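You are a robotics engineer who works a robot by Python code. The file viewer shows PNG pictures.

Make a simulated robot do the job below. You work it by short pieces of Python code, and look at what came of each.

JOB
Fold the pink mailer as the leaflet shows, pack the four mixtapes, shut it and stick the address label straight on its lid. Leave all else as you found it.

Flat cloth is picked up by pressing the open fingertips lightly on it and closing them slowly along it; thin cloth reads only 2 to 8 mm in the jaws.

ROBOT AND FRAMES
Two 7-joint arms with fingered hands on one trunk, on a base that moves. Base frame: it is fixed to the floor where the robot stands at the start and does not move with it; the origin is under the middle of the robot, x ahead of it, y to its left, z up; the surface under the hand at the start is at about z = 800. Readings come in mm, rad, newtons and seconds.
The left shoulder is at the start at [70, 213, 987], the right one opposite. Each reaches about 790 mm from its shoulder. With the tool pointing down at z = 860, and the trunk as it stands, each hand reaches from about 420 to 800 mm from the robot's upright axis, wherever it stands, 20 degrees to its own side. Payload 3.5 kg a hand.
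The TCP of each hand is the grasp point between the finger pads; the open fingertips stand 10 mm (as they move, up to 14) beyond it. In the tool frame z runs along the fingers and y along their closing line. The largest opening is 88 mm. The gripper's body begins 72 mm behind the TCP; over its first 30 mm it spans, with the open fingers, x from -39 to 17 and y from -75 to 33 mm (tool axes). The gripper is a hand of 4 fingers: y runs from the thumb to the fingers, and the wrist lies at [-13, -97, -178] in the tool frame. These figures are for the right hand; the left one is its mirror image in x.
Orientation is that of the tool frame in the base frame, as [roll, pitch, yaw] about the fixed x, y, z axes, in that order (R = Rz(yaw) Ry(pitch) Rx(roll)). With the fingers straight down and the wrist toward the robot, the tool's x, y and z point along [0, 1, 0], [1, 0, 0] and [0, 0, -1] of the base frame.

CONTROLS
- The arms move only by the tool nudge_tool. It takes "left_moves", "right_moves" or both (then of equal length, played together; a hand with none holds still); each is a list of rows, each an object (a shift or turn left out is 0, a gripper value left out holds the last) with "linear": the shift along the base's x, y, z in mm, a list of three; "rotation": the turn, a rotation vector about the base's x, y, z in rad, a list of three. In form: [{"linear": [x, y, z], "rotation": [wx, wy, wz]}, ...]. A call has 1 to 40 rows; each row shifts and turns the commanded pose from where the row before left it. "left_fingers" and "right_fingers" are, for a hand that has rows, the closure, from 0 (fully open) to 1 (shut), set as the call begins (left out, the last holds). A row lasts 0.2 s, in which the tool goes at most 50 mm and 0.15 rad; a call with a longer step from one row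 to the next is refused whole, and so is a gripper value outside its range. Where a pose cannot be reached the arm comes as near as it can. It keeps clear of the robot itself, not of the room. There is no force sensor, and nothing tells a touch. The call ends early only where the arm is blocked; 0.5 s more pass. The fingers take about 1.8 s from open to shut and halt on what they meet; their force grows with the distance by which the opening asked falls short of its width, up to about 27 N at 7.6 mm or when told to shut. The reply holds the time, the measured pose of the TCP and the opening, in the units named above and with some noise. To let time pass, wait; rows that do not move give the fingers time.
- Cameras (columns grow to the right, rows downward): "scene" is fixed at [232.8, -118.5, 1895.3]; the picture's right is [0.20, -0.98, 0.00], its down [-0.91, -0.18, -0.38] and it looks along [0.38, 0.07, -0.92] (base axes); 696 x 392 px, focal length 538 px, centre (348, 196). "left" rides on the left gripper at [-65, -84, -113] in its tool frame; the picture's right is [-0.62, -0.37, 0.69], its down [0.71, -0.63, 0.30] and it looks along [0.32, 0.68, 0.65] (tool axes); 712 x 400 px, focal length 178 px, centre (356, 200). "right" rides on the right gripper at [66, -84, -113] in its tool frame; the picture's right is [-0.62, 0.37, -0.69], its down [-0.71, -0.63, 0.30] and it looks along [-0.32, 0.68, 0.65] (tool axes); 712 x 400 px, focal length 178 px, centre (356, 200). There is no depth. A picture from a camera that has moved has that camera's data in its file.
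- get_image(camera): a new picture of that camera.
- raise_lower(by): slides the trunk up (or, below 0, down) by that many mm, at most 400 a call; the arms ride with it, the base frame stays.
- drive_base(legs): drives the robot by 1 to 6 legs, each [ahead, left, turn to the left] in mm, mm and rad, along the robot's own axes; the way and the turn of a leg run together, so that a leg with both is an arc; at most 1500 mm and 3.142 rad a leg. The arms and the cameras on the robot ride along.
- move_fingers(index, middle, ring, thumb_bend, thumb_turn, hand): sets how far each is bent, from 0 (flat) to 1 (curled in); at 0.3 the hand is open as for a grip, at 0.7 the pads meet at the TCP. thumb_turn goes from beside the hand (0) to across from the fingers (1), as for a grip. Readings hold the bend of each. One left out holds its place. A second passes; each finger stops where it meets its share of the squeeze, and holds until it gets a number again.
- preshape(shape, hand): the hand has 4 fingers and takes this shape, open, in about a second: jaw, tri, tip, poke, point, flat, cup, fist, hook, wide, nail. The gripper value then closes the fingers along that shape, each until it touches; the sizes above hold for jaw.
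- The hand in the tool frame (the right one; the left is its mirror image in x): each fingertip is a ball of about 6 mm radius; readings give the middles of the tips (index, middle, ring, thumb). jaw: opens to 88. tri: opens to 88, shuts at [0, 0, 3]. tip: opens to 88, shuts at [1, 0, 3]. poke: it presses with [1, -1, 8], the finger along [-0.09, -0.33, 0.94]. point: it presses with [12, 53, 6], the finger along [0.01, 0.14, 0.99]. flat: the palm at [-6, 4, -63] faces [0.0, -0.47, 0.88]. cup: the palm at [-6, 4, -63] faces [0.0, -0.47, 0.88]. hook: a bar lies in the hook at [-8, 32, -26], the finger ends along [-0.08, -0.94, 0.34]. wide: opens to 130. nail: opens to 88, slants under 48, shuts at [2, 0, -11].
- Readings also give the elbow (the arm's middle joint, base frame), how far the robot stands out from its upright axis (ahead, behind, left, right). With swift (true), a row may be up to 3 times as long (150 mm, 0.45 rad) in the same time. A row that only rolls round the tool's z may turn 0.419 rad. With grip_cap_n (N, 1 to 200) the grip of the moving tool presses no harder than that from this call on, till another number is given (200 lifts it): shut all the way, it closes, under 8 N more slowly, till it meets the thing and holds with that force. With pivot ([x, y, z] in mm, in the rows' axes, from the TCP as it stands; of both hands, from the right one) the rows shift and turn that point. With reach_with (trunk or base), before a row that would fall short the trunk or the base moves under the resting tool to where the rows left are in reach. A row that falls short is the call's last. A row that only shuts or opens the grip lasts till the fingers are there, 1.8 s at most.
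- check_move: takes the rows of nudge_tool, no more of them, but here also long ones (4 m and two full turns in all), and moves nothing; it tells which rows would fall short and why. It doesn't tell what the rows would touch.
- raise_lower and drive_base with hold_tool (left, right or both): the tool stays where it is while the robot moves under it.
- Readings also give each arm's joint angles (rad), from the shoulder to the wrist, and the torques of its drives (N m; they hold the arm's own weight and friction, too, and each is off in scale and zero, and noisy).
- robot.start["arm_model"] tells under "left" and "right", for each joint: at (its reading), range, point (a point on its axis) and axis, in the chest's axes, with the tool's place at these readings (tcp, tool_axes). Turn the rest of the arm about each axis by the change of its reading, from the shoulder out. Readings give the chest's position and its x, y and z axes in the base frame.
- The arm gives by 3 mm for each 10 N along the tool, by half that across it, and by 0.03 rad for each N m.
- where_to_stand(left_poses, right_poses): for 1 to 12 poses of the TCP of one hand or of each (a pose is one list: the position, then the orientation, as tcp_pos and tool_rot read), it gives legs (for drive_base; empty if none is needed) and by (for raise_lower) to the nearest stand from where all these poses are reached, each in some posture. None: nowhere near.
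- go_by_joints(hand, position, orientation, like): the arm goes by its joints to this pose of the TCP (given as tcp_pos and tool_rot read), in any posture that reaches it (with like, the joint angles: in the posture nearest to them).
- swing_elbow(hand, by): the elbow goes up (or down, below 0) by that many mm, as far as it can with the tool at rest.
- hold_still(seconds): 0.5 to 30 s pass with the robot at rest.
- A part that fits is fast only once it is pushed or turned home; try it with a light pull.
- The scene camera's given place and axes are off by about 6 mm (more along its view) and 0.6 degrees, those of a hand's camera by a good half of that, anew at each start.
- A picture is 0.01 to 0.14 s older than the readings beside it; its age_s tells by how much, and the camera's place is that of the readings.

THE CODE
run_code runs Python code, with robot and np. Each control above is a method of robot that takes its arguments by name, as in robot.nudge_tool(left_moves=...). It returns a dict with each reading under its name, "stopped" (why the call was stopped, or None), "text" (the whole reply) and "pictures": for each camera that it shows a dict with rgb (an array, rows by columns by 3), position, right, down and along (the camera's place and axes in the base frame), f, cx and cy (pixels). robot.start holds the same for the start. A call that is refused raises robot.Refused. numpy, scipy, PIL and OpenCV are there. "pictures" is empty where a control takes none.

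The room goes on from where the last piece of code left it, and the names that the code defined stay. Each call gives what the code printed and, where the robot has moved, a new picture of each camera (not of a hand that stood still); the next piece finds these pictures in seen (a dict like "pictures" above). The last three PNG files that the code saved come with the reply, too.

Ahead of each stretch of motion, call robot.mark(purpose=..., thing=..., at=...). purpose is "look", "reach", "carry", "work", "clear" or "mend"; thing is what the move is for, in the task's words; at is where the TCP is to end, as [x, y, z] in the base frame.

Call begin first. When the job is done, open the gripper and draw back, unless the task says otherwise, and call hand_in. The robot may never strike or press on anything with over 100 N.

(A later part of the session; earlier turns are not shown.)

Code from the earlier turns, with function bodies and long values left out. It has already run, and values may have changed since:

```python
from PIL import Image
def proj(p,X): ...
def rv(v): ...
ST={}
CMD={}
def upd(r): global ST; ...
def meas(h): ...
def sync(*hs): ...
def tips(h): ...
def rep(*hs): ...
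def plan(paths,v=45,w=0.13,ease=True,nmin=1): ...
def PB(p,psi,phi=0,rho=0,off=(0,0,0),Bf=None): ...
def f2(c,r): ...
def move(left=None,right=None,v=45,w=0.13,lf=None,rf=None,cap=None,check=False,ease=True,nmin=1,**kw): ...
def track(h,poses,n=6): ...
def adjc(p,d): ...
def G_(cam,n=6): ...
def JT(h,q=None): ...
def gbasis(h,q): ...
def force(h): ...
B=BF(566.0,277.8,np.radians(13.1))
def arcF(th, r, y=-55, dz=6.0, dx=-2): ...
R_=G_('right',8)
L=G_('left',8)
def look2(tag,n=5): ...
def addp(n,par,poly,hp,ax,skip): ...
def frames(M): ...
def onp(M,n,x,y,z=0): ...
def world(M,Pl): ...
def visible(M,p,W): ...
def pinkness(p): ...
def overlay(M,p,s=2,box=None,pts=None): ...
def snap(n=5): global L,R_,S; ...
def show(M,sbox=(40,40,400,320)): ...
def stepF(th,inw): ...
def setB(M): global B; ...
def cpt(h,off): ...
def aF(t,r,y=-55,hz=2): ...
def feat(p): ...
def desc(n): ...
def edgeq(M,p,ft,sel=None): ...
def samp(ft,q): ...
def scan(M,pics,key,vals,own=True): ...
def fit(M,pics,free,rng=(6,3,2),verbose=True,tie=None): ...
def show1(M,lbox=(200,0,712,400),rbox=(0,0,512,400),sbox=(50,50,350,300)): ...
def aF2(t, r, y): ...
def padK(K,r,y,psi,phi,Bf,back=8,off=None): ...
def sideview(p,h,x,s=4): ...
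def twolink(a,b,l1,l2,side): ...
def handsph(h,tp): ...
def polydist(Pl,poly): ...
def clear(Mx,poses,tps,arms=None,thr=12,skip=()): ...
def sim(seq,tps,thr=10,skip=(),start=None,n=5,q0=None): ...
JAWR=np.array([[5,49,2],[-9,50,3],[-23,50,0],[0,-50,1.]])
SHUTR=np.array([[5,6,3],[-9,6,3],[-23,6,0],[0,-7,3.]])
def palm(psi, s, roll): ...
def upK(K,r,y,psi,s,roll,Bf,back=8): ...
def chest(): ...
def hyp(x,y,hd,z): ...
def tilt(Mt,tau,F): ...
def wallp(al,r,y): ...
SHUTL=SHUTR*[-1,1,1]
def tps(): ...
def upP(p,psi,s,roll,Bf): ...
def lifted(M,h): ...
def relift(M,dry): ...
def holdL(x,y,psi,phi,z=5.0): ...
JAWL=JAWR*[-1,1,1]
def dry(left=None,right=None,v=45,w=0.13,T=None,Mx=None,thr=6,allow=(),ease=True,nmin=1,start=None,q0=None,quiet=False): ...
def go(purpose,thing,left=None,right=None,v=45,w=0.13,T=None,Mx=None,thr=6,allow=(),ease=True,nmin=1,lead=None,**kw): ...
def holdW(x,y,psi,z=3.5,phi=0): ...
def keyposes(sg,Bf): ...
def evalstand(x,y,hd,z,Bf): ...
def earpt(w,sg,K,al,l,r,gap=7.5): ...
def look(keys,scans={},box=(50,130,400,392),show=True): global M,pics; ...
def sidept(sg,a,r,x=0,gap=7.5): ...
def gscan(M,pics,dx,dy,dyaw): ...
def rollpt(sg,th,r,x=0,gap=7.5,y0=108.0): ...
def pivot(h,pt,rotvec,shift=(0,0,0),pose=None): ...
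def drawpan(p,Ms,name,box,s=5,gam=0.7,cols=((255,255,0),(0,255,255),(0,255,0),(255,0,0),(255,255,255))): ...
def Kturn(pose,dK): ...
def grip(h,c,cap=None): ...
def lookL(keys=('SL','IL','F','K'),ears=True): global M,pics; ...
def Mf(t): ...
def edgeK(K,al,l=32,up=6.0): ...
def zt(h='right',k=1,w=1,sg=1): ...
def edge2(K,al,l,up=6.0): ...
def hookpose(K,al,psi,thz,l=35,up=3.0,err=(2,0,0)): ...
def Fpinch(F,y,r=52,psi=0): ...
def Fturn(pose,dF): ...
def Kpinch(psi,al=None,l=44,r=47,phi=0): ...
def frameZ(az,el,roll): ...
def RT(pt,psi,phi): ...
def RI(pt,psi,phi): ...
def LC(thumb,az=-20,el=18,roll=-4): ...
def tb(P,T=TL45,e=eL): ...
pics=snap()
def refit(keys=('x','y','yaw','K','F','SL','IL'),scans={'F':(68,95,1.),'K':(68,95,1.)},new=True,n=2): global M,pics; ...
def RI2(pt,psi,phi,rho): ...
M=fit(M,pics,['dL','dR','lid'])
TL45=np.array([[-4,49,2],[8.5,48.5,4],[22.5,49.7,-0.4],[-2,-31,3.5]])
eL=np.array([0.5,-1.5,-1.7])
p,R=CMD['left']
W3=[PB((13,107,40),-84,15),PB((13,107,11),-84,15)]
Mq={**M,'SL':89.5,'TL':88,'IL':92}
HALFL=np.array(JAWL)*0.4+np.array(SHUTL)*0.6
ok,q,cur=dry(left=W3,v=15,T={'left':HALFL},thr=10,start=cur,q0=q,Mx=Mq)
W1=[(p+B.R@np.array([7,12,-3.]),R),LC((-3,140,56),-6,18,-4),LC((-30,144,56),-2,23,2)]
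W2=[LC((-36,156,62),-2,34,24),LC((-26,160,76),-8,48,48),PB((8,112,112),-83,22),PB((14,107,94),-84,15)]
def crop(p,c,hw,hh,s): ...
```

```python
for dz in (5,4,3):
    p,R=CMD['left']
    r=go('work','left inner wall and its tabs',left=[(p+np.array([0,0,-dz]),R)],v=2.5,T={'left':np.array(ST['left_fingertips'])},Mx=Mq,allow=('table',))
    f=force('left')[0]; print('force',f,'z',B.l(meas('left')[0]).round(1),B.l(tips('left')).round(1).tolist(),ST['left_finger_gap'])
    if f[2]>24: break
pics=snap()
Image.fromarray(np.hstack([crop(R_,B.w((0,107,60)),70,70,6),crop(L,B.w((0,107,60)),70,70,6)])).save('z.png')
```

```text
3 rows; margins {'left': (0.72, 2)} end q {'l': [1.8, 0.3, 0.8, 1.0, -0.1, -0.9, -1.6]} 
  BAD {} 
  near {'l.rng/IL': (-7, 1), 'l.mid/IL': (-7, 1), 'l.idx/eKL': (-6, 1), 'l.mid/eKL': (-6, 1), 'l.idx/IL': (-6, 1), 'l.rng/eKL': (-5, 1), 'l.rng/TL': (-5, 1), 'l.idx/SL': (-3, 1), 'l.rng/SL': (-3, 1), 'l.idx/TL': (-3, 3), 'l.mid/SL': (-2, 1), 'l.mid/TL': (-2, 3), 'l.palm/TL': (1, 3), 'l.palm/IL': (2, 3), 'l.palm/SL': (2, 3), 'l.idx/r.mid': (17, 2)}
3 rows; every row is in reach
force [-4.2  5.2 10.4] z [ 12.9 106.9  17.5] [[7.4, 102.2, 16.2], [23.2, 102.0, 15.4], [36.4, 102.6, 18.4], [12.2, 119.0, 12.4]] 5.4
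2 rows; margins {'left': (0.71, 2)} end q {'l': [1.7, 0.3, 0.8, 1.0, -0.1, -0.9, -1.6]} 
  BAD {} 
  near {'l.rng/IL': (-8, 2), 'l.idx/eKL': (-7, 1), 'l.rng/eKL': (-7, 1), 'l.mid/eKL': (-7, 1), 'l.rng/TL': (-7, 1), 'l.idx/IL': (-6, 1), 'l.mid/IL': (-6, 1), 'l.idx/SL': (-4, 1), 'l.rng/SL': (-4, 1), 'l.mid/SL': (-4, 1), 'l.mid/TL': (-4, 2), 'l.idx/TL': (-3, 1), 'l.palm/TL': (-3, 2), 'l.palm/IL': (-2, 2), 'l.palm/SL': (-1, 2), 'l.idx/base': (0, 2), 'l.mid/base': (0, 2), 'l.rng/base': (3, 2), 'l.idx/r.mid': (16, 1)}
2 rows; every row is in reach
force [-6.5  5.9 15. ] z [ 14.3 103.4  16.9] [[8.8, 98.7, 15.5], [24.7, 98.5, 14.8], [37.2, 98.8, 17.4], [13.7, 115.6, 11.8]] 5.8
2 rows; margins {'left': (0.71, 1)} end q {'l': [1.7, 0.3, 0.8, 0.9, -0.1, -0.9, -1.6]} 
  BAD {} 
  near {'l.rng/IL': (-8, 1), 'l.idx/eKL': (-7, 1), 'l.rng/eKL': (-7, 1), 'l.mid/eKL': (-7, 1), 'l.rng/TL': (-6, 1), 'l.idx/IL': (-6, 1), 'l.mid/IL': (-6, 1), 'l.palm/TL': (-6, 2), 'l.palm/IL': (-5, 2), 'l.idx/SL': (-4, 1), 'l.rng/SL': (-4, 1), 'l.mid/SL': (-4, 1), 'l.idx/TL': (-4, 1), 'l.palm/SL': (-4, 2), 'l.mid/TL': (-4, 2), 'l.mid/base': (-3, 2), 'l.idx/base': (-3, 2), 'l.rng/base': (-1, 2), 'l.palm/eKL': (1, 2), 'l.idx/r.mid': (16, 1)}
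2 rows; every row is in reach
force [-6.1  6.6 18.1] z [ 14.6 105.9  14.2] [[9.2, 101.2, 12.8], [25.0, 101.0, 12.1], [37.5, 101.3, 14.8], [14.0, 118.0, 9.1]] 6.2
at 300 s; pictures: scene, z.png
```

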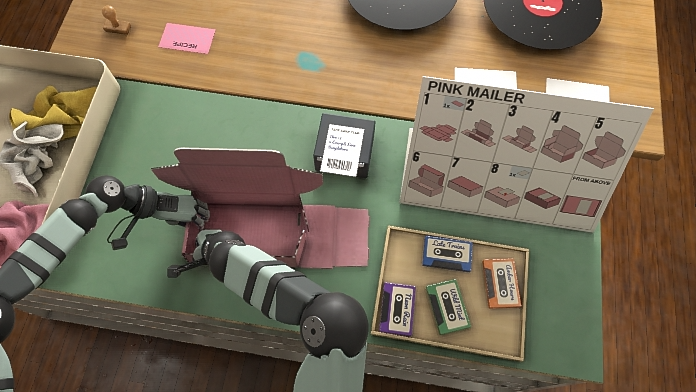

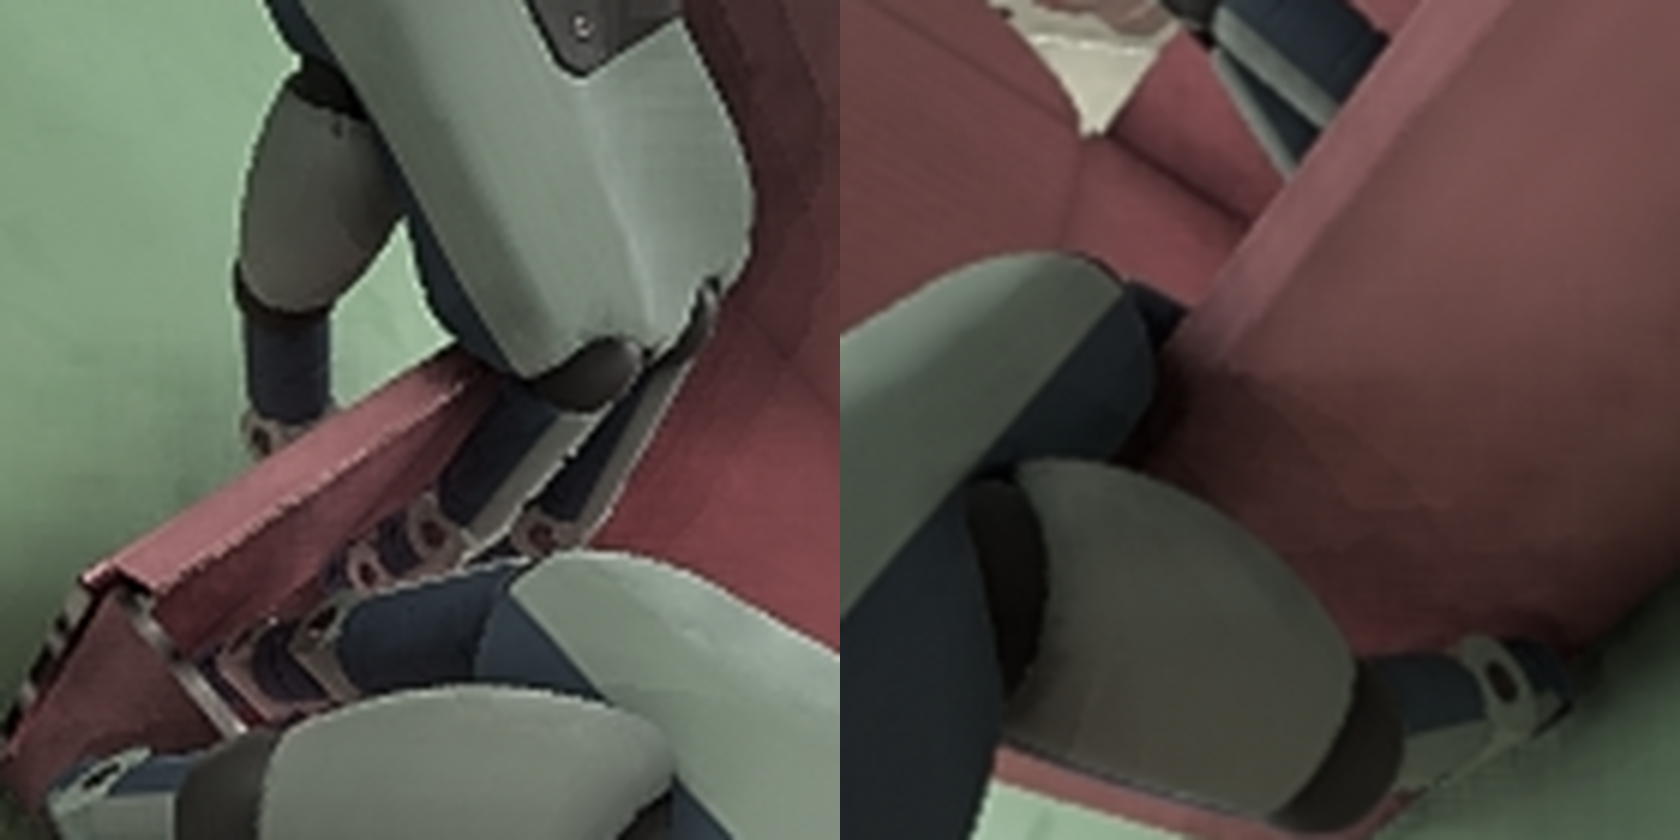

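```python
p,R=CMD['left']
r=go('work','left inner wall and its tabs',left=[(p+np.array([0,0,-5]),R)],v=2.0,T={'left':np.array(ST['left_fingertips'])},Mx=Mq,allow=('table',),cap=5)
f=force('left')[0]; print('force',f,'z',B.l(meas('left')[0]).round(1),B.l(tips('left')).round(1).tolist(),ST['left_finger_gap'],ST['left_fingertips'])
pics=snap()
Image.fromarray(np.hstack([crop(R_,B.w((0,107,60)),70,70,6),crop(L,B.w((0,107,60)),70,70,6)])).save('z.png')
```

```text
3 rows; margins {'left': (0.71, 3)} end q {'l': [1.7, 0.3, 0.8, 0.9, -0.1, -0.9, -1.6]} 
  BAD {} 
  near {'l.palm/TL': (-11, 3), 'l.palm/IL': (-9, 3), 'l.rng/TL': (-8, 1), 'l.rng/IL': (-8, 1), 'l.palm/SL': (-8, 3), 'l.idx/eKL': (-7, 1), 'l.rng/eKL': (-7, 1), 'l.mid/base': (-7, 2), 'l.idx/base': (-7, 3), 'l.mid/eKL': (-6, 1), 'l.idx/IL': (-6, 1), 'l.mid/IL': (-6, 1), 'l.rng/base': (-6, 3), 'l.mid/TL': (-5, 1), 'l.idx/SL': (-4, 1), 'l.rng/SL': (-4, 1), 'l.mid/SL': (-4, 1), 'l.idx/TL': (-4, 1), 'l.palm/eKL': (-4, 3), 'l.idx/r.mid': (16, 2)}
3 rows; every row is in reach
force [-6.6  8.3 22.2] z [ 16.4 106.6  12. ] [[12.2, 100.3, 10.6], [25.5, 98.9, 10.6], [40.8, 100.8, 12.7], [15.3, 118.1, 6.9]] 7.7 [[-4.6, 5.6, 2.7], [8.6, 7.8, 3.4], [24.0, 7.4, 1.2], [-0.3, -12.4, 2.3]]
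at 301 s; pictures: scene, z.png
```

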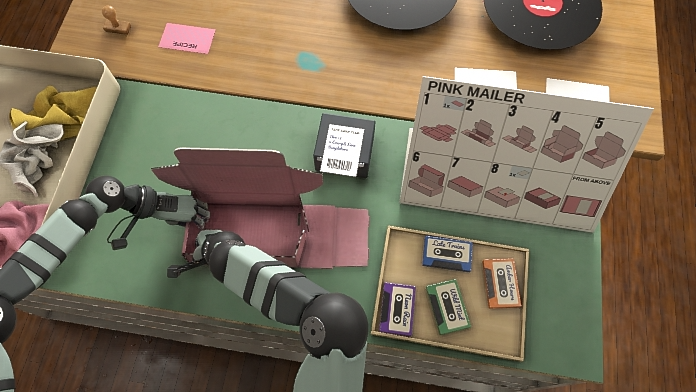

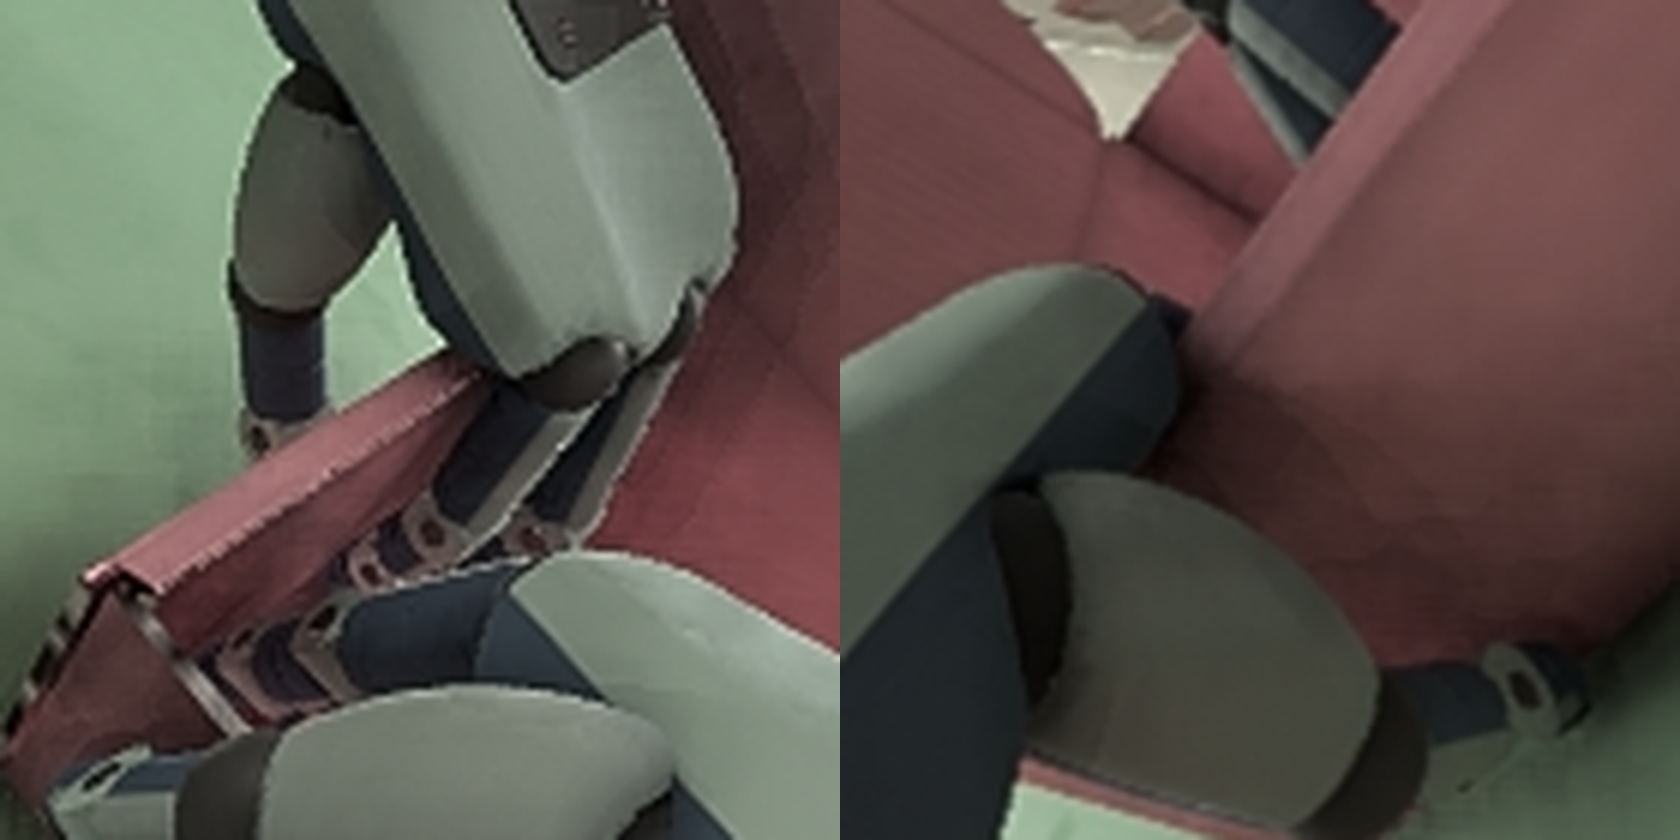

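```python
p,R=CMD['right']; pl,Rl=CMD['left']
Wr=[(p+B.R@np.array([0,-6,9.]),R),(p+B.R@np.array([-2,-22,45.]),R),PB((-55,5,118),35,0),PB((-15,-70,122),70,0)]
pl2=(pl+np.array([0,0,-4.]),Rl)
go('clear','left inner wall of the mailer',left=[pl2]*4,right=Wr,v=[10,25,35,35],rf=0.25,T={'right':np.array(JAWR)*0.75+np.array(SHUTR)*0.25},Mx=Mq,allow=('table',))
print(force('left')[0],B.l(meas('left')[0]).round(1),B.l(tips('left')).round(1).tolist())
A0=snap()
go('work','left inner wall and its tabs',left=[PB((15,108,21),-86,13)],v=8,lf=0.55,T={'left':HALFL},Mx=Mq)
grip('left',0.55)
rep(); print(force('left')[0])
M.update(TL=85,IL=85); refit(keys=('x','y','yaw','K','F')); lookL(('SL','IL')); show1(M,sbox=(130,110,400,330))
Image.fromarray(np.hstack([crop(A0[2],B.w((0,107,30)),70,70,6),crop(R_,B.w((0,107,30)),70,70,6)])).save('z.png')
```

```text
14 rows; margins {'left': (0.68, 14), 'right': (0.61, 1)} end q {'l': [1.7, 0.3, 0.7, 0.9, -0.2, -0.9, -1.5], 'r': [2.2, 0.5, 0.8, 1.4, 0.4, -0.7, -1.5]} 
  BAD {} 
  near {'l.palm/SL': (-11, 1), 'l.palm/TL': (-10, 1), 'l.palm/IL': (-9, 1), 'l.rng/IL': (-8, 1), 'l.palm/eKL': (-8, 2), 'l.idx/IL': (-7, 1), 'l.rng/base': (-6, 1), 'l.mid/IL': (-6, 1), 'l.idx/base': (-6, 2), 'l.mid/base': (-6, 2), 'l.rng/eKL': (-5, 1), 'l.idx/eKL': (-3, 1), 'l.rng/TL': (-3, 1), 'l.mid/TL': (-3, 1), 'l.rng/SL': (-2, 1), 'l.idx/SL': (-1, 1), 'l.idx/TL': (-1, 1), 'l.mid/eKL': (-1, 2), 'l.mid/SL': (0, 1), 'l.idx/r.mid': (20, 1), 'l.idx/r.idx': (23, 2)}
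14 rows; every row is in reach
[-7.7  9.1 27.3] [ 16.2 108.3  12.4] [[12.0, 100.5, 9.8], [25.4, 100.5, 10.9], [40.8, 100.8, 13.1], [15.5, 118.3, 7.5]]
4 rows; margins {'left': (0.71, 2)} end q {'l': [1.7, 0.3, 0.8, 0.9, -0.1, -0.9, -1.5]} 
  BAD {} 
  near {'l.palm/TL': (-11, 1), 'l.palm/IL': (-9, 1), 'l.palm/SL': (-8, 1), 'l.rng/IL': (-7, 1), 'l.rng/TL': (-6, 1), 'l.idx/IL': (-6, 1), 'l.mid/IL': (-6, 1), 'l.mid/TL': (-5, 1), 'l.idx/base': (-4, 1), 'l.mid/base': (-4, 1), 'l.palm/eKL': (-4, 1), 'l.rng/eKL': (-3, 1), 'l.rng/SL': (-3, 1), 'l.idx/TL': (-3, 1), 'l.rng/base': (-1, 1), 'l.mid/eKL': (1, 1), 'l.mid/SL': (2, 1), 'l.idx/SL': (3, 1)}
4 rows; every row is in reach
left tcp [ 14.9 106.6  18.4] err [-0.1 -1.4 -2.6] rot [-0.002  0.001  0.002] gap 40.3 bend [0.51, 0.52, 0.52, 0.51, 1.0]
   tips [[12.5, 80.3, 20.9], [27.3, 80.9, 21.6], [40.8, 82.6, 24.8], [13.7, 131.7, 10.1]] 
   tool [[-4.3, 25.9, 3.5], [10.5, 26.5, 2.9], [24.1, 26.5, -0.4], [0.6, -26.4, 2.4]] 
   q [1.765, 0.328, 0.784, 0.993, -0.073, -0.909, -1.569] tq [14.84, -0.45, 2.67, -2.48, -0.69, 0.02, 0.04]
right tcp [-14.8 -71.2 120.7] err [ 0.2 -1.2 -1.3] rot [-0.004 -0.004 -0.001] gap 65.9 bend [0.4, 0.4, 0.4, 0.41, 0.99]
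   tips [[-6.4, -32.5, 117.1], [7.2, -37.6, 117.8], [20.3, -41.1, 120.8], [-28.3, -108.7, 118.6]] 
   tool [[5.4, 39.2, 3.5], [-9.1, 39.1, 2.8], [-22.6, 40.3, -0.1], [-0.2, -39.9, 2.2]] 
   q [2.257, 0.463, 0.649, 1.445, 0.237, -0.702, -1.36] tq [14.5, -1.67, 4.58, -4.12, -0.77, 0.02, -0.01]
[-0.4  0.6  3.1]
fit {'x': '558.8±0.1', 'y': '171.4±0.1', 'yaw': '11.4±0.0', 'K': '82.1±0.0', 'F': '84.5±0.1'} n [248, 203, 351] med 0.45
fit {'SL': '88.7±0.2', 'IL': '68.1±2.2'} n [250, 200, 370] med 0.50
TL 77.5
at 306 s; pictures: scene, right, left, s.png, h.png, z.png
```

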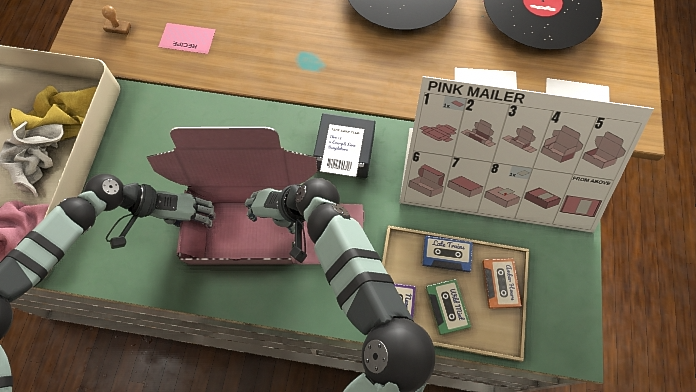

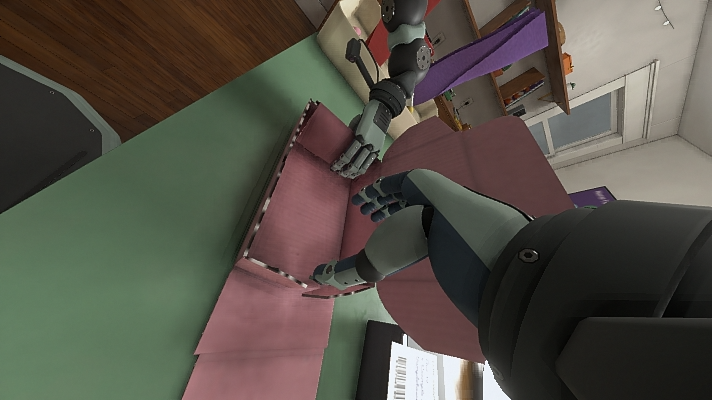

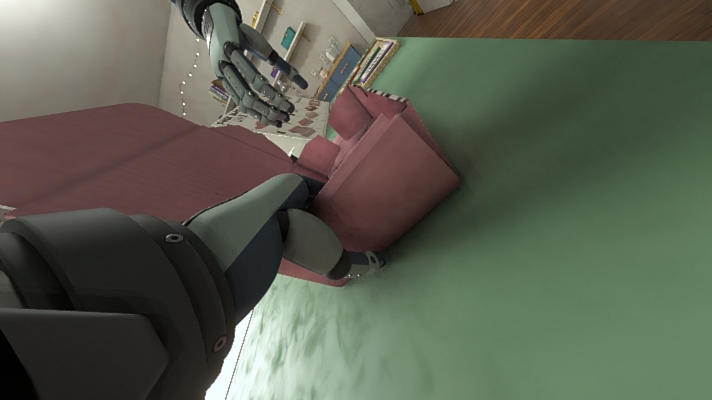

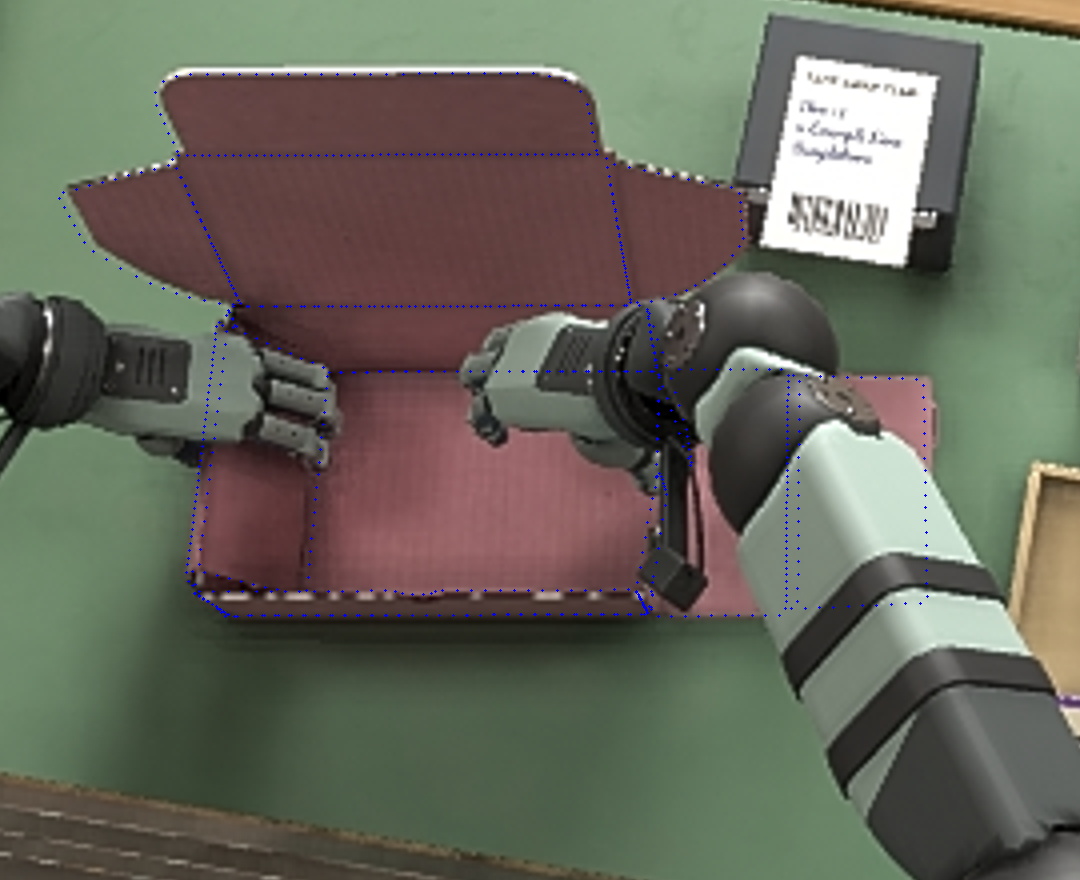

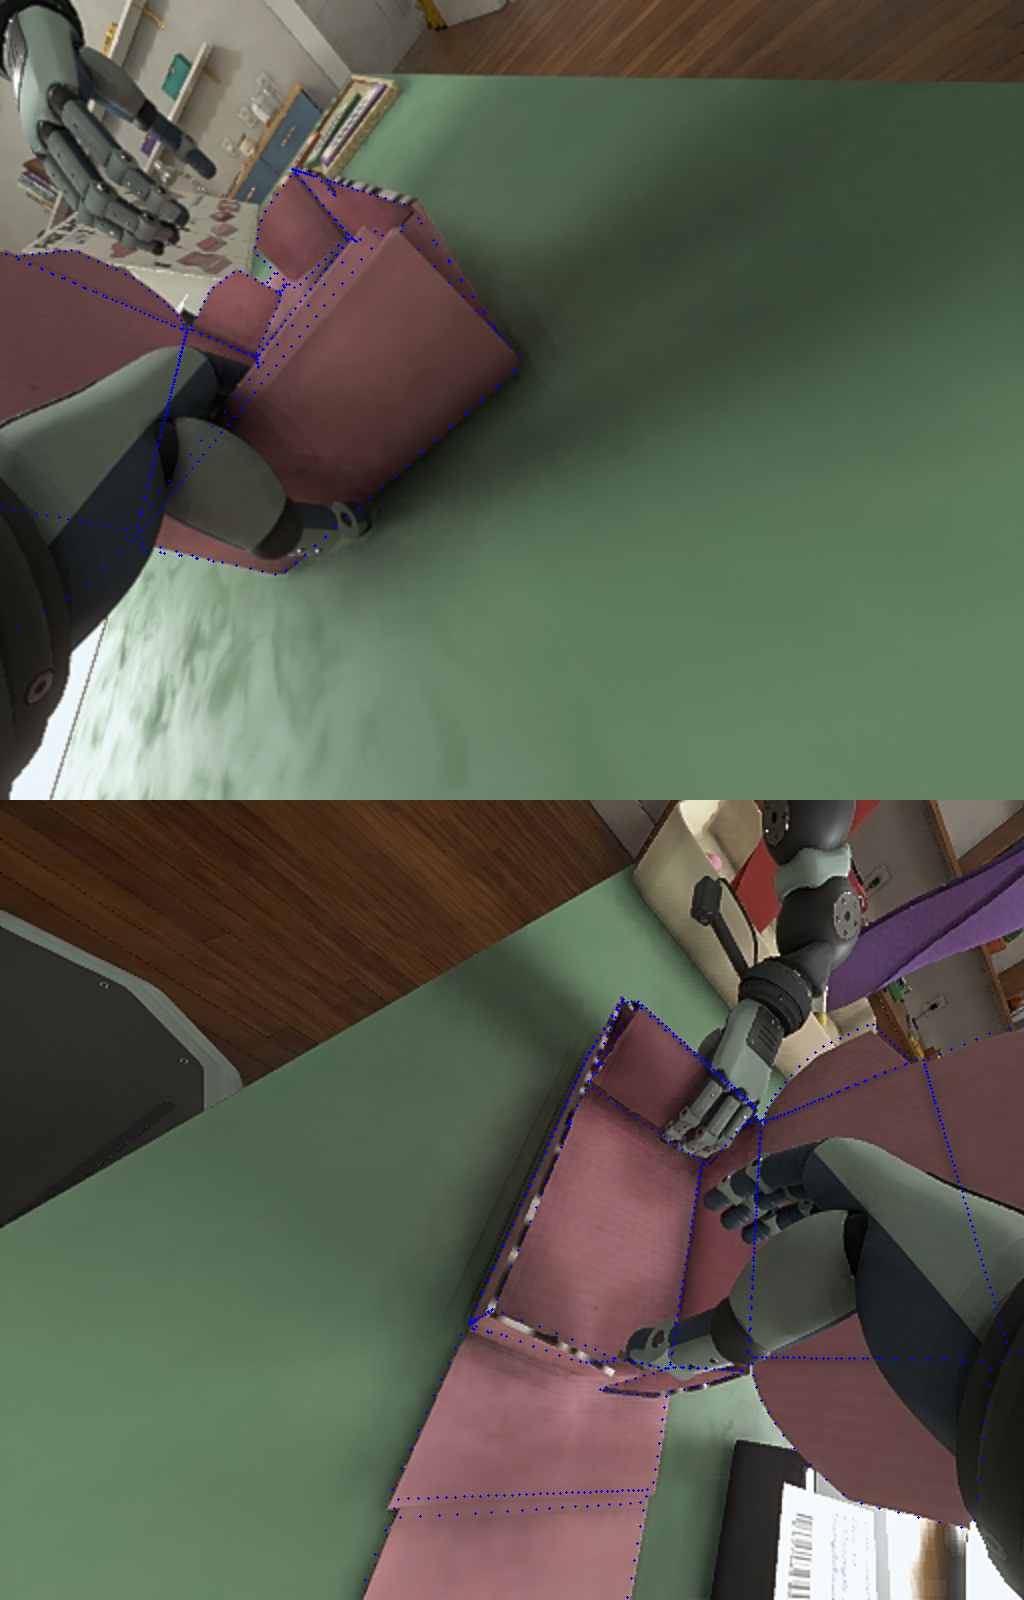

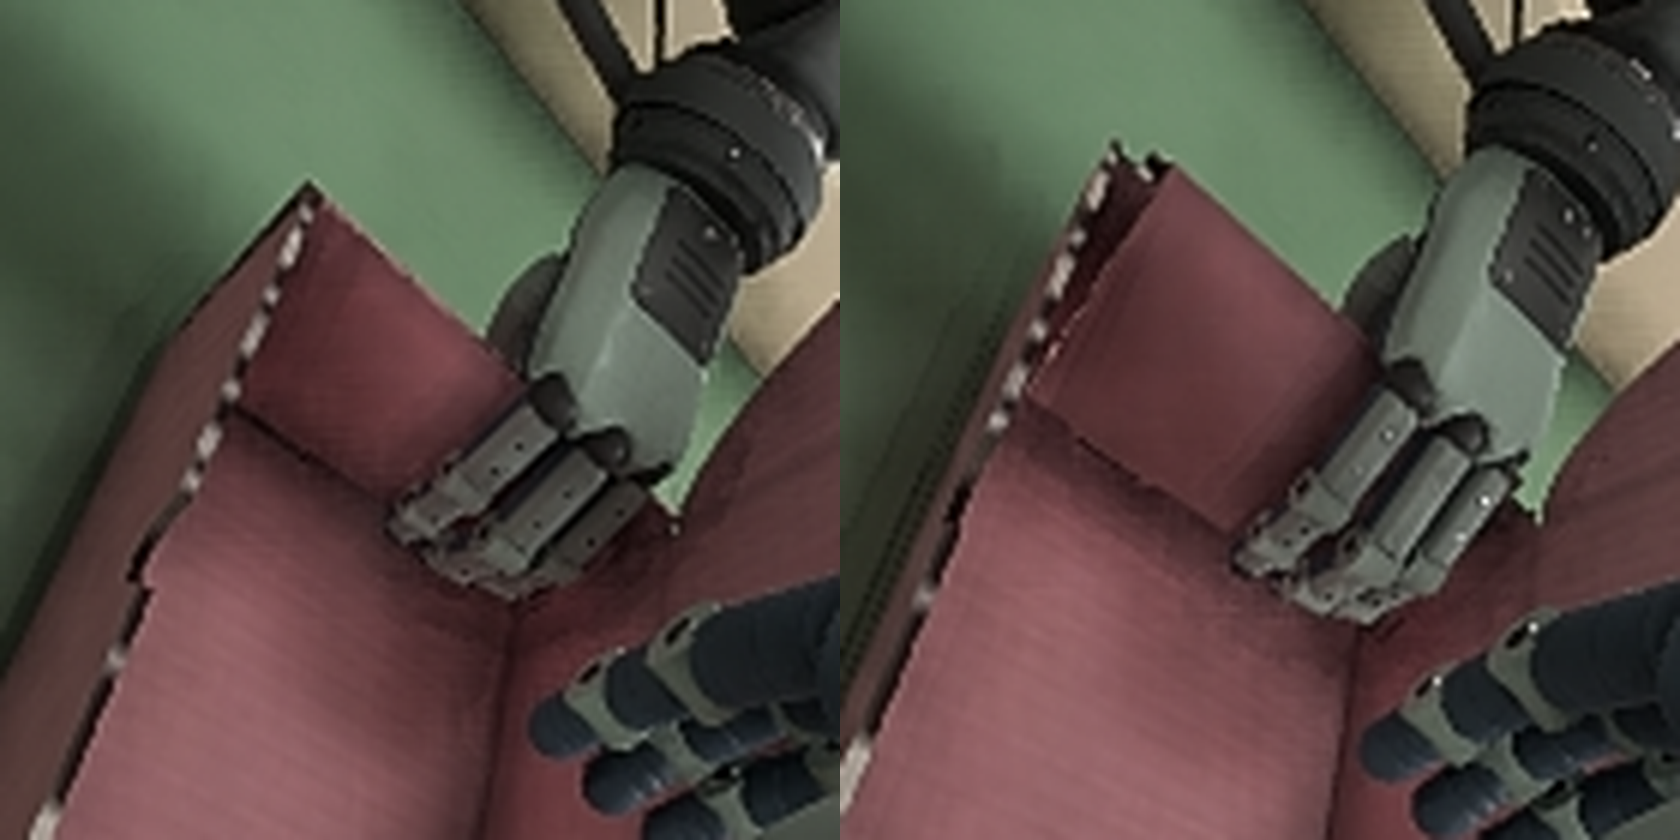

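```python
M.update(TL=73,IL=73); Mq={**M,'SL':89.5,'TL':88,'IL':92}
PL=PB((19,108,20),-88,12); SH=np.array(SHUTR); print(SH)
c,C=chest()
for psi,phi,x in ((90,0,-45),(75,0,-45),(60,0,-45),(30,5,-45),(10,8,-45),(10,15,-45)):
    off=(0,0,3) if psi>45 else (2.5,0,3)
    P=PB((x,106.5,77.5),psi,phi,off=off)
    print(psi,phi,tb(P,SH,np.zeros(3)))
    dry(left=[PL,PL],right=[(P[0]+[0,0,25],P[1]),P],v=30,T={'right':SH,'left':np.array(SHUTL)},Mx=Mq,thr=6,allow=('table',))
```

```text
[[  5.   6.   3.]
 [ -9.   6.   3.]
 [-23.   6.   0.]
 [  0.  -7.   3.]]
90 0 [[-50.0, 113.0, 78.0], [-36.0, 113.0, 78.0], [-22.0, 113.0, 81.0], [-45.0, 100.0, 78.0]]
8 rows; margins {'left': (0.72, 8), 'right': (0.45, 8)} end q {'l': [1.8, 0.3, 0.7, 0.9, -0.1, -0.9, -1.5], 'r': [2.0, 0.0, 0.8, 1.2, 0.2, -0.8, -1.4]} 
  BAD {} 
  near {'l.thumb/SL': (-8, 4), 'l.thumb/IL': (-7, 1), 'l.thumb/eKL': (-7, 2), 'l.rng/IL': (-7, 6), 'l.mid/IL': (-6, 6), 'l.idx/IL': (-5, 6), 'r.idx/TL': (-3, 8), 'r.mid/TL': (-3, 8), 'r.idx/SL': (-2, 8), 'r.mid/SL': (-2, 8), 'l.rng/eKL': (-1, 6), 'l.idx/eKL': (-1, 6), 'l.mid/eKL': (-1, 6), 'r.thumb/TL': (-1, 8), 'r.thumb/IL': (-1, 8), 'r.rng/TL': (0, 8), 'l.rng/SL': (1, 6), 'r.rng/SL': (1, 8), 'l.rng/TL': (2, 6), 'l.mid/SL': (2, 6), 'l.idx/SL': (3, 6), 'r.thumb/eFL': (3, 8), 'r.idx/eFL': (3, 8), 'r.idx/IL': (3, 8), 'r.mid/IL': (3, 8), 'l.palm/r.rng': (14, 8)}
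75 0 [[-48.0, 114.0, 78.0], [-35.0, 110.0, 78.0], [-21.0, 106.0, 81.0], [-47.0, 100.0, 78.0]]
8 rows; margins {'left': (0.72, 8), 'right': (0.5, 7)} end q {'l': [1.8, 0.3, 0.7, 0.9, -0.1, -0.9, -1.5], 'r': [2.1, 0.1, 0.9, 1.3, 0.3, -0.5, -1.3]} 
  BAD {} 
  near {'l.thumb/SL': (-8, 4), 'l.thumb/IL': (-7, 1), 'l.thumb/eKL': (-7, 2), 'l.rng/IL': (-7, 6), 'l.mid/IL': (-6, 6), 'l.idx/IL': (-5, 6), 'r.mid/TL': (-3, 8), 'r.idx/SL': (-2, 8), 'r.mid/SL': (-2, 8), 'r.thumb/TL': (-2, 8), 'r.idx/TL': (-2, 8), 'r.thumb/IL': (-2, 8), 'l.rng/eKL': (-1, 6), 'l.idx/eKL': (-1, 6), 'l.mid/eKL': (-1, 6), 'r.rng/TL': (0, 8), 'l.rng/SL': (1, 6), 'r.rng/IL': (1, 8), 'r.mid/IL': (1, 8), 'l.rng/TL': (2, 6), 'l.mid/SL': (2, 6), 'r.mid/eFL': (2, 8), 'l.idx/SL': (3, 6), 'r.thumb/eFL': (3, 8), 'r.rng/SL': (3, 8), 'l.palm/r.rng': (8, 8)}
60 0 [[-46.0, 114.0, 78.0], [-34.0, 107.0, 78.0], [-22.0, 100.0, 81.0], [-48.0, 100.0, 78.0]]
8 rows; margins {'left': (0.72, 8), 'right': (0.52, 7)} end q {'l': [1.8, 0.3, 0.7, 0.9, -0.1, -0.9, -1.5], 'r': [2.1, 0.1, 1.0, 1.4, 0.4, -0.3, -1.0]} 
  BAD {'l.palm/r.rng': (5, 8)} 
  near {'l.thumb/SL': (-8, 4), 'l.thumb/IL': (-7, 1), 'l.thumb/eKL': (-7, 2), 'l.rng/IL': (-7, 6), 'l.mid/IL': (-6, 6), 'l.idx/IL': (-5, 6), 'r.mid/TL': (-3, 8), 'r.idx/SL': (-2, 8), 'r.thumb/TL': (-2, 8), 'r.idx/TL': (-2, 8), 'r.thumb/IL': (-2, 8), 'l.rng/eKL': (-1, 6), 'l.idx/eKL': (-1, 6), 'l.mid/eKL': (-1, 6), 'r.mid/IL': (-1, 8), 'r.mid/SL': (0, 8), 'l.rng/SL': (1, 6), 'r.mid/eFL': (1, 8), 'r.rng/TL': (1, 8), 'r.rng/IL': (1, 8), 'l.rng/TL': (2, 6), 'l.mid/SL': (2, 6), 'l.idx/SL': (3, 6), 'r.thumb/eFL': (3, 8)}
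30 5 [[-41.0, 112.0, 78.0], [-34.0, 100.0, 78.0], [-27.0, 87.0, 81.0], [-50.0, 101.0, 77.0]]
8 rows; margins {'left': (0.72, 8), 'right': (0.5, 7)} end q {'l': [1.8, 0.3, 0.7, 0.9, -0.1, -0.9, -1.5], 'r': [2.1, 0.1, 1.0, 1.6, 0.7, 0.1, -0.5]} 
  BAD {} 
  near {'l.thumb/SL': (-8, 4), 'l.thumb/IL': (-7, 1), 'l.thumb/eKL': (-7, 2), 'l.rng/IL': (-7, 6), 'l.mid/IL': (-6, 6), 'l.idx/IL': (-5, 6), 'r.thumb/TL': (-3, 8), 'r.thumb/IL': (-3, 8), 'r.idx/TL': (-2, 8), 'l.rng/eKL': (-1, 5), 'l.idx/eKL': (-1, 6), 'l.mid/eKL': (-1, 6), 'r.idx/SL': (-1, 8), 'r.mid/TL': (0, 8), 'r.mid/IL': (0, 8), 'l.rng/SL': (1, 6), 'l.rng/TL': (2, 6), 'l.mid/SL': (2, 6), 'r.thumb/eFL': (2, 8), 'r.idx/IL': (2, 8), 'l.idx/SL': (3, 6), 'r.idx/eFL': (3, 8), 'l.palm/r.rng': (11, 8), 'l.palm/r.mid': (22, 7)}
10 8 [[-40.0, 110.0, 78.0], [-37.0, 96.0, 78.0], [-35.0, 82.0, 81.0], [-51.0, 103.0, 77.0]]
10 rows; margins {'left': (0.72, 10), 'right': (0.36, 10)} end q {'l': [1.8, 0.3, 0.7, 0.9, -0.2, -0.9, -1.5], 'r': [2.1, -0.0, 1.1, 1.6, 1.0, 0.3, -0.1]} 
  BAD {} 
  near {'l.thumb/SL': (-8, 2), 'l.thumb/eKL': (-7, 1), 'l.thumb/IL': (-7, 1), 'l.rng/IL': (-7, 8), 'l.mid/IL': (-6, 8), 'l.idx/IL': (-5, 7), 'r.thumb/TL': (-4, 10), 'r.thumb/IL': (-4, 10), 'r.idx/TL': (-2, 10), 'l.rng/eKL': (-1, 7), 'l.idx/eKL': (-1, 8), 'l.mid/eKL': (-1, 8), 'r.idx/SL': (-1, 10), 'l.rng/SL': (1, 8), 'r.thumb/eFL': (1, 10), 'r.idx/IL': (1, 10), 'l.rng/TL': (2, 7), 'l.mid/SL': (2, 8), 'r.thumb/SL': (2, 10), 'r.mid/IL': (2, 10), 'l.idx/SL': (3, 7), 'r.idx/eFL': (3, 10), 'r.mid/TL': (3, 10), 'l.palm/r.mid': (16, 10)}
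10 15 [[-40.0, 110.0, 79.0], [-37.0, 96.0, 79.0], [-36.0, 82.0, 82.0], [-51.0, 103.0, 76.0]]
10 rows; margins {'left': (0.72, 10), 'right': (0.37, 10)} end q {'l': [1.8, 0.3, 0.7, 0.9, -0.2, -0.9, -1.5], 'r': [2.1, -0.0, 1.1, 1.7, 1.0, 0.4, -0.0]} 
  BAD {} 
  near {'l.thumb/SL': (-8, 2), 'l.thumb/eKL': (-7, 1), 'l.thumb/IL': (-7, 1), 'l.rng/IL': (-7, 8), 'l.mid/IL': (-6, 8), 'l.idx/IL': (-5, 7), 'r.thumb/TL': (-5, 10), 'r.thumb/IL': (-5, 10), 'l.rng/eKL': (-1, 7), 'l.idx/eKL': (-1, 8), 'l.mid/eKL': (-1, 8), 'r.idx/TL': (-1, 10), 'r.thumb/eFL': (0, 10), 'r.idx/SL': (0, 10), 'l.rng/SL': (1, 8), 'l.rng/TL': (2, 7), 'l.mid/SL': (2, 8), 'r.thumb/SL': (2, 10), 'r.idx/IL': (2, 10), 'l.idx/SL': (3, 7), 'r.mid/TL': (3, 10), 'r.mid/IL': (3, 10), 'l.palm/r.mid': (21, 10)}
at 306 s; pictures: none, as the robot has not moved
```

```python
PL=PB((19,108.5,21),-88,12)
PRt=PB((-46,107.5,98),88,0,off=(0,0,3))
pl,Rl=CMD['left']
go('work','left inner wall and its tabs',left=[((pl+PL[0])/2,PL[1]),PL],right=[PB((-38,40,116),82,0),PRt],v=25,T={'right':SH,'left':np.array(SHUTL)},Mx=Mq,allow=('table',),lf=1.0,rf=1.0,cap=9,lead='left')
grip('left',1.0)
rep(); print(force('left')[0],force('right')[0])
M.update(TL=85,IL=95); refit(keys=('x','y','yaw','K','F','SL')); M=fit(M,pics,['TL','IL','SL'],rng=(3,2)); show1(M,sbox=(130,110,400,330))
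A1=pics
Image.fromarray(np.hstack([crop(R_,B.w((-30,107,40)),70,70,6),crop(L,B.w((-55,107,72)),42,42,10)])).save('z.png')
```

```text
9 rows; margins {'left': (0.72, 7), 'right': (0.46, 9)} end q {'l': [1.8, 0.3, 0.7, 0.9, -0.1, -0.9, -1.5], 'r': [2.1, 0.1, 0.9, 1.2, 0.2, -0.8, -1.4]} 
  BAD {} 
  near {'l.thumb/eKL': (-8, 1), 'l.thumb/IL': (-8, 1), 'l.thumb/SL': (-8, 4), 'l.rng/IL': (-7, 9), 'l.mid/IL': (-6, 9), 'l.idx/IL': (-6, 9), 'l.rng/eKL': (-2, 9), 'l.idx/eKL': (-1, 9), 'l.mid/eKL': (-1, 9), 'l.rng/SL': (1, 9), 'l.rng/TL': (2, 9), 'l.mid/SL': (2, 9), 'l.idx/SL': (2, 9), 'l.palm/r.rng': (19, 8)}
9 rows; every row is in reach
left tcp [ 19.5 106.2  17.9] err [ 0.5 -2.3 -3.1] rot [ 0.001  0.004 -0.001] gap 20.6 bend [0.64, 0.62, 0.6, 0.61, 1.0]
   tips [[15.0, 91.5, 17.1], [29.1, 91.1, 18.9], [43.2, 89.1, 21.3], [18.7, 118.2, 15.0]] 
   tool [[-5.0, 14.1, 3.8], [9.0, 15.3, 2.2], [23.1, 18.2, 0.3], [-0.4, -12.3, 0.4]] 
   q [1.77, 0.326, 0.766, 0.962, -0.07, -0.942, -1.571] tq [15.61, -1.11, 3.04, -2.48, -0.95, 0.08, 0.05]
right tcp [-45.5 107.4  99.5] err [ 0.5 -0.1 -1.5] rot [-0.006  0.003 -0.004] gap 0.0 bend [0.7, 0.72, 0.71, 0.7, 1.0]
   tips [[-49.8, 108.7, 97.1], [-35.8, 108.1, 95.8], [-22.4, 109.3, 99.8], [-46.6, 102.7, 98.0]] 
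   tool [[4.3, 1.1, 2.4], [-9.7, 1.1, 3.7], [-23.0, 2.8, -0.4], [0.9, -4.7, 1.5]] 
   q [2.091, 0.042, 0.792, 1.204, 0.133, -0.785, -1.314] tq [15.65, 1.91, 4.06, -4.44, -0.69, 0.05, -0.03]
[-0.7  1.8  2.2] [-0.   0.3 -1.5]
fit {'x': '561.7±0.1', 'y': '171.2±0.2', 'yaw': '10.5±0.1', 'K': '81.7±0.1', 'F': '82.9±0.1', 'SL': '84.7±0.4'} n [207, 130, 135] med 0.47
fit {'TL': '80.9±2.4', 'IL': '97.5±2.3', 'SL': '84.6±0.3'} n [205, 130, 131] med 0.50
at 310 s; pictures: scene, right, left, s.png, h.png, z.png
```

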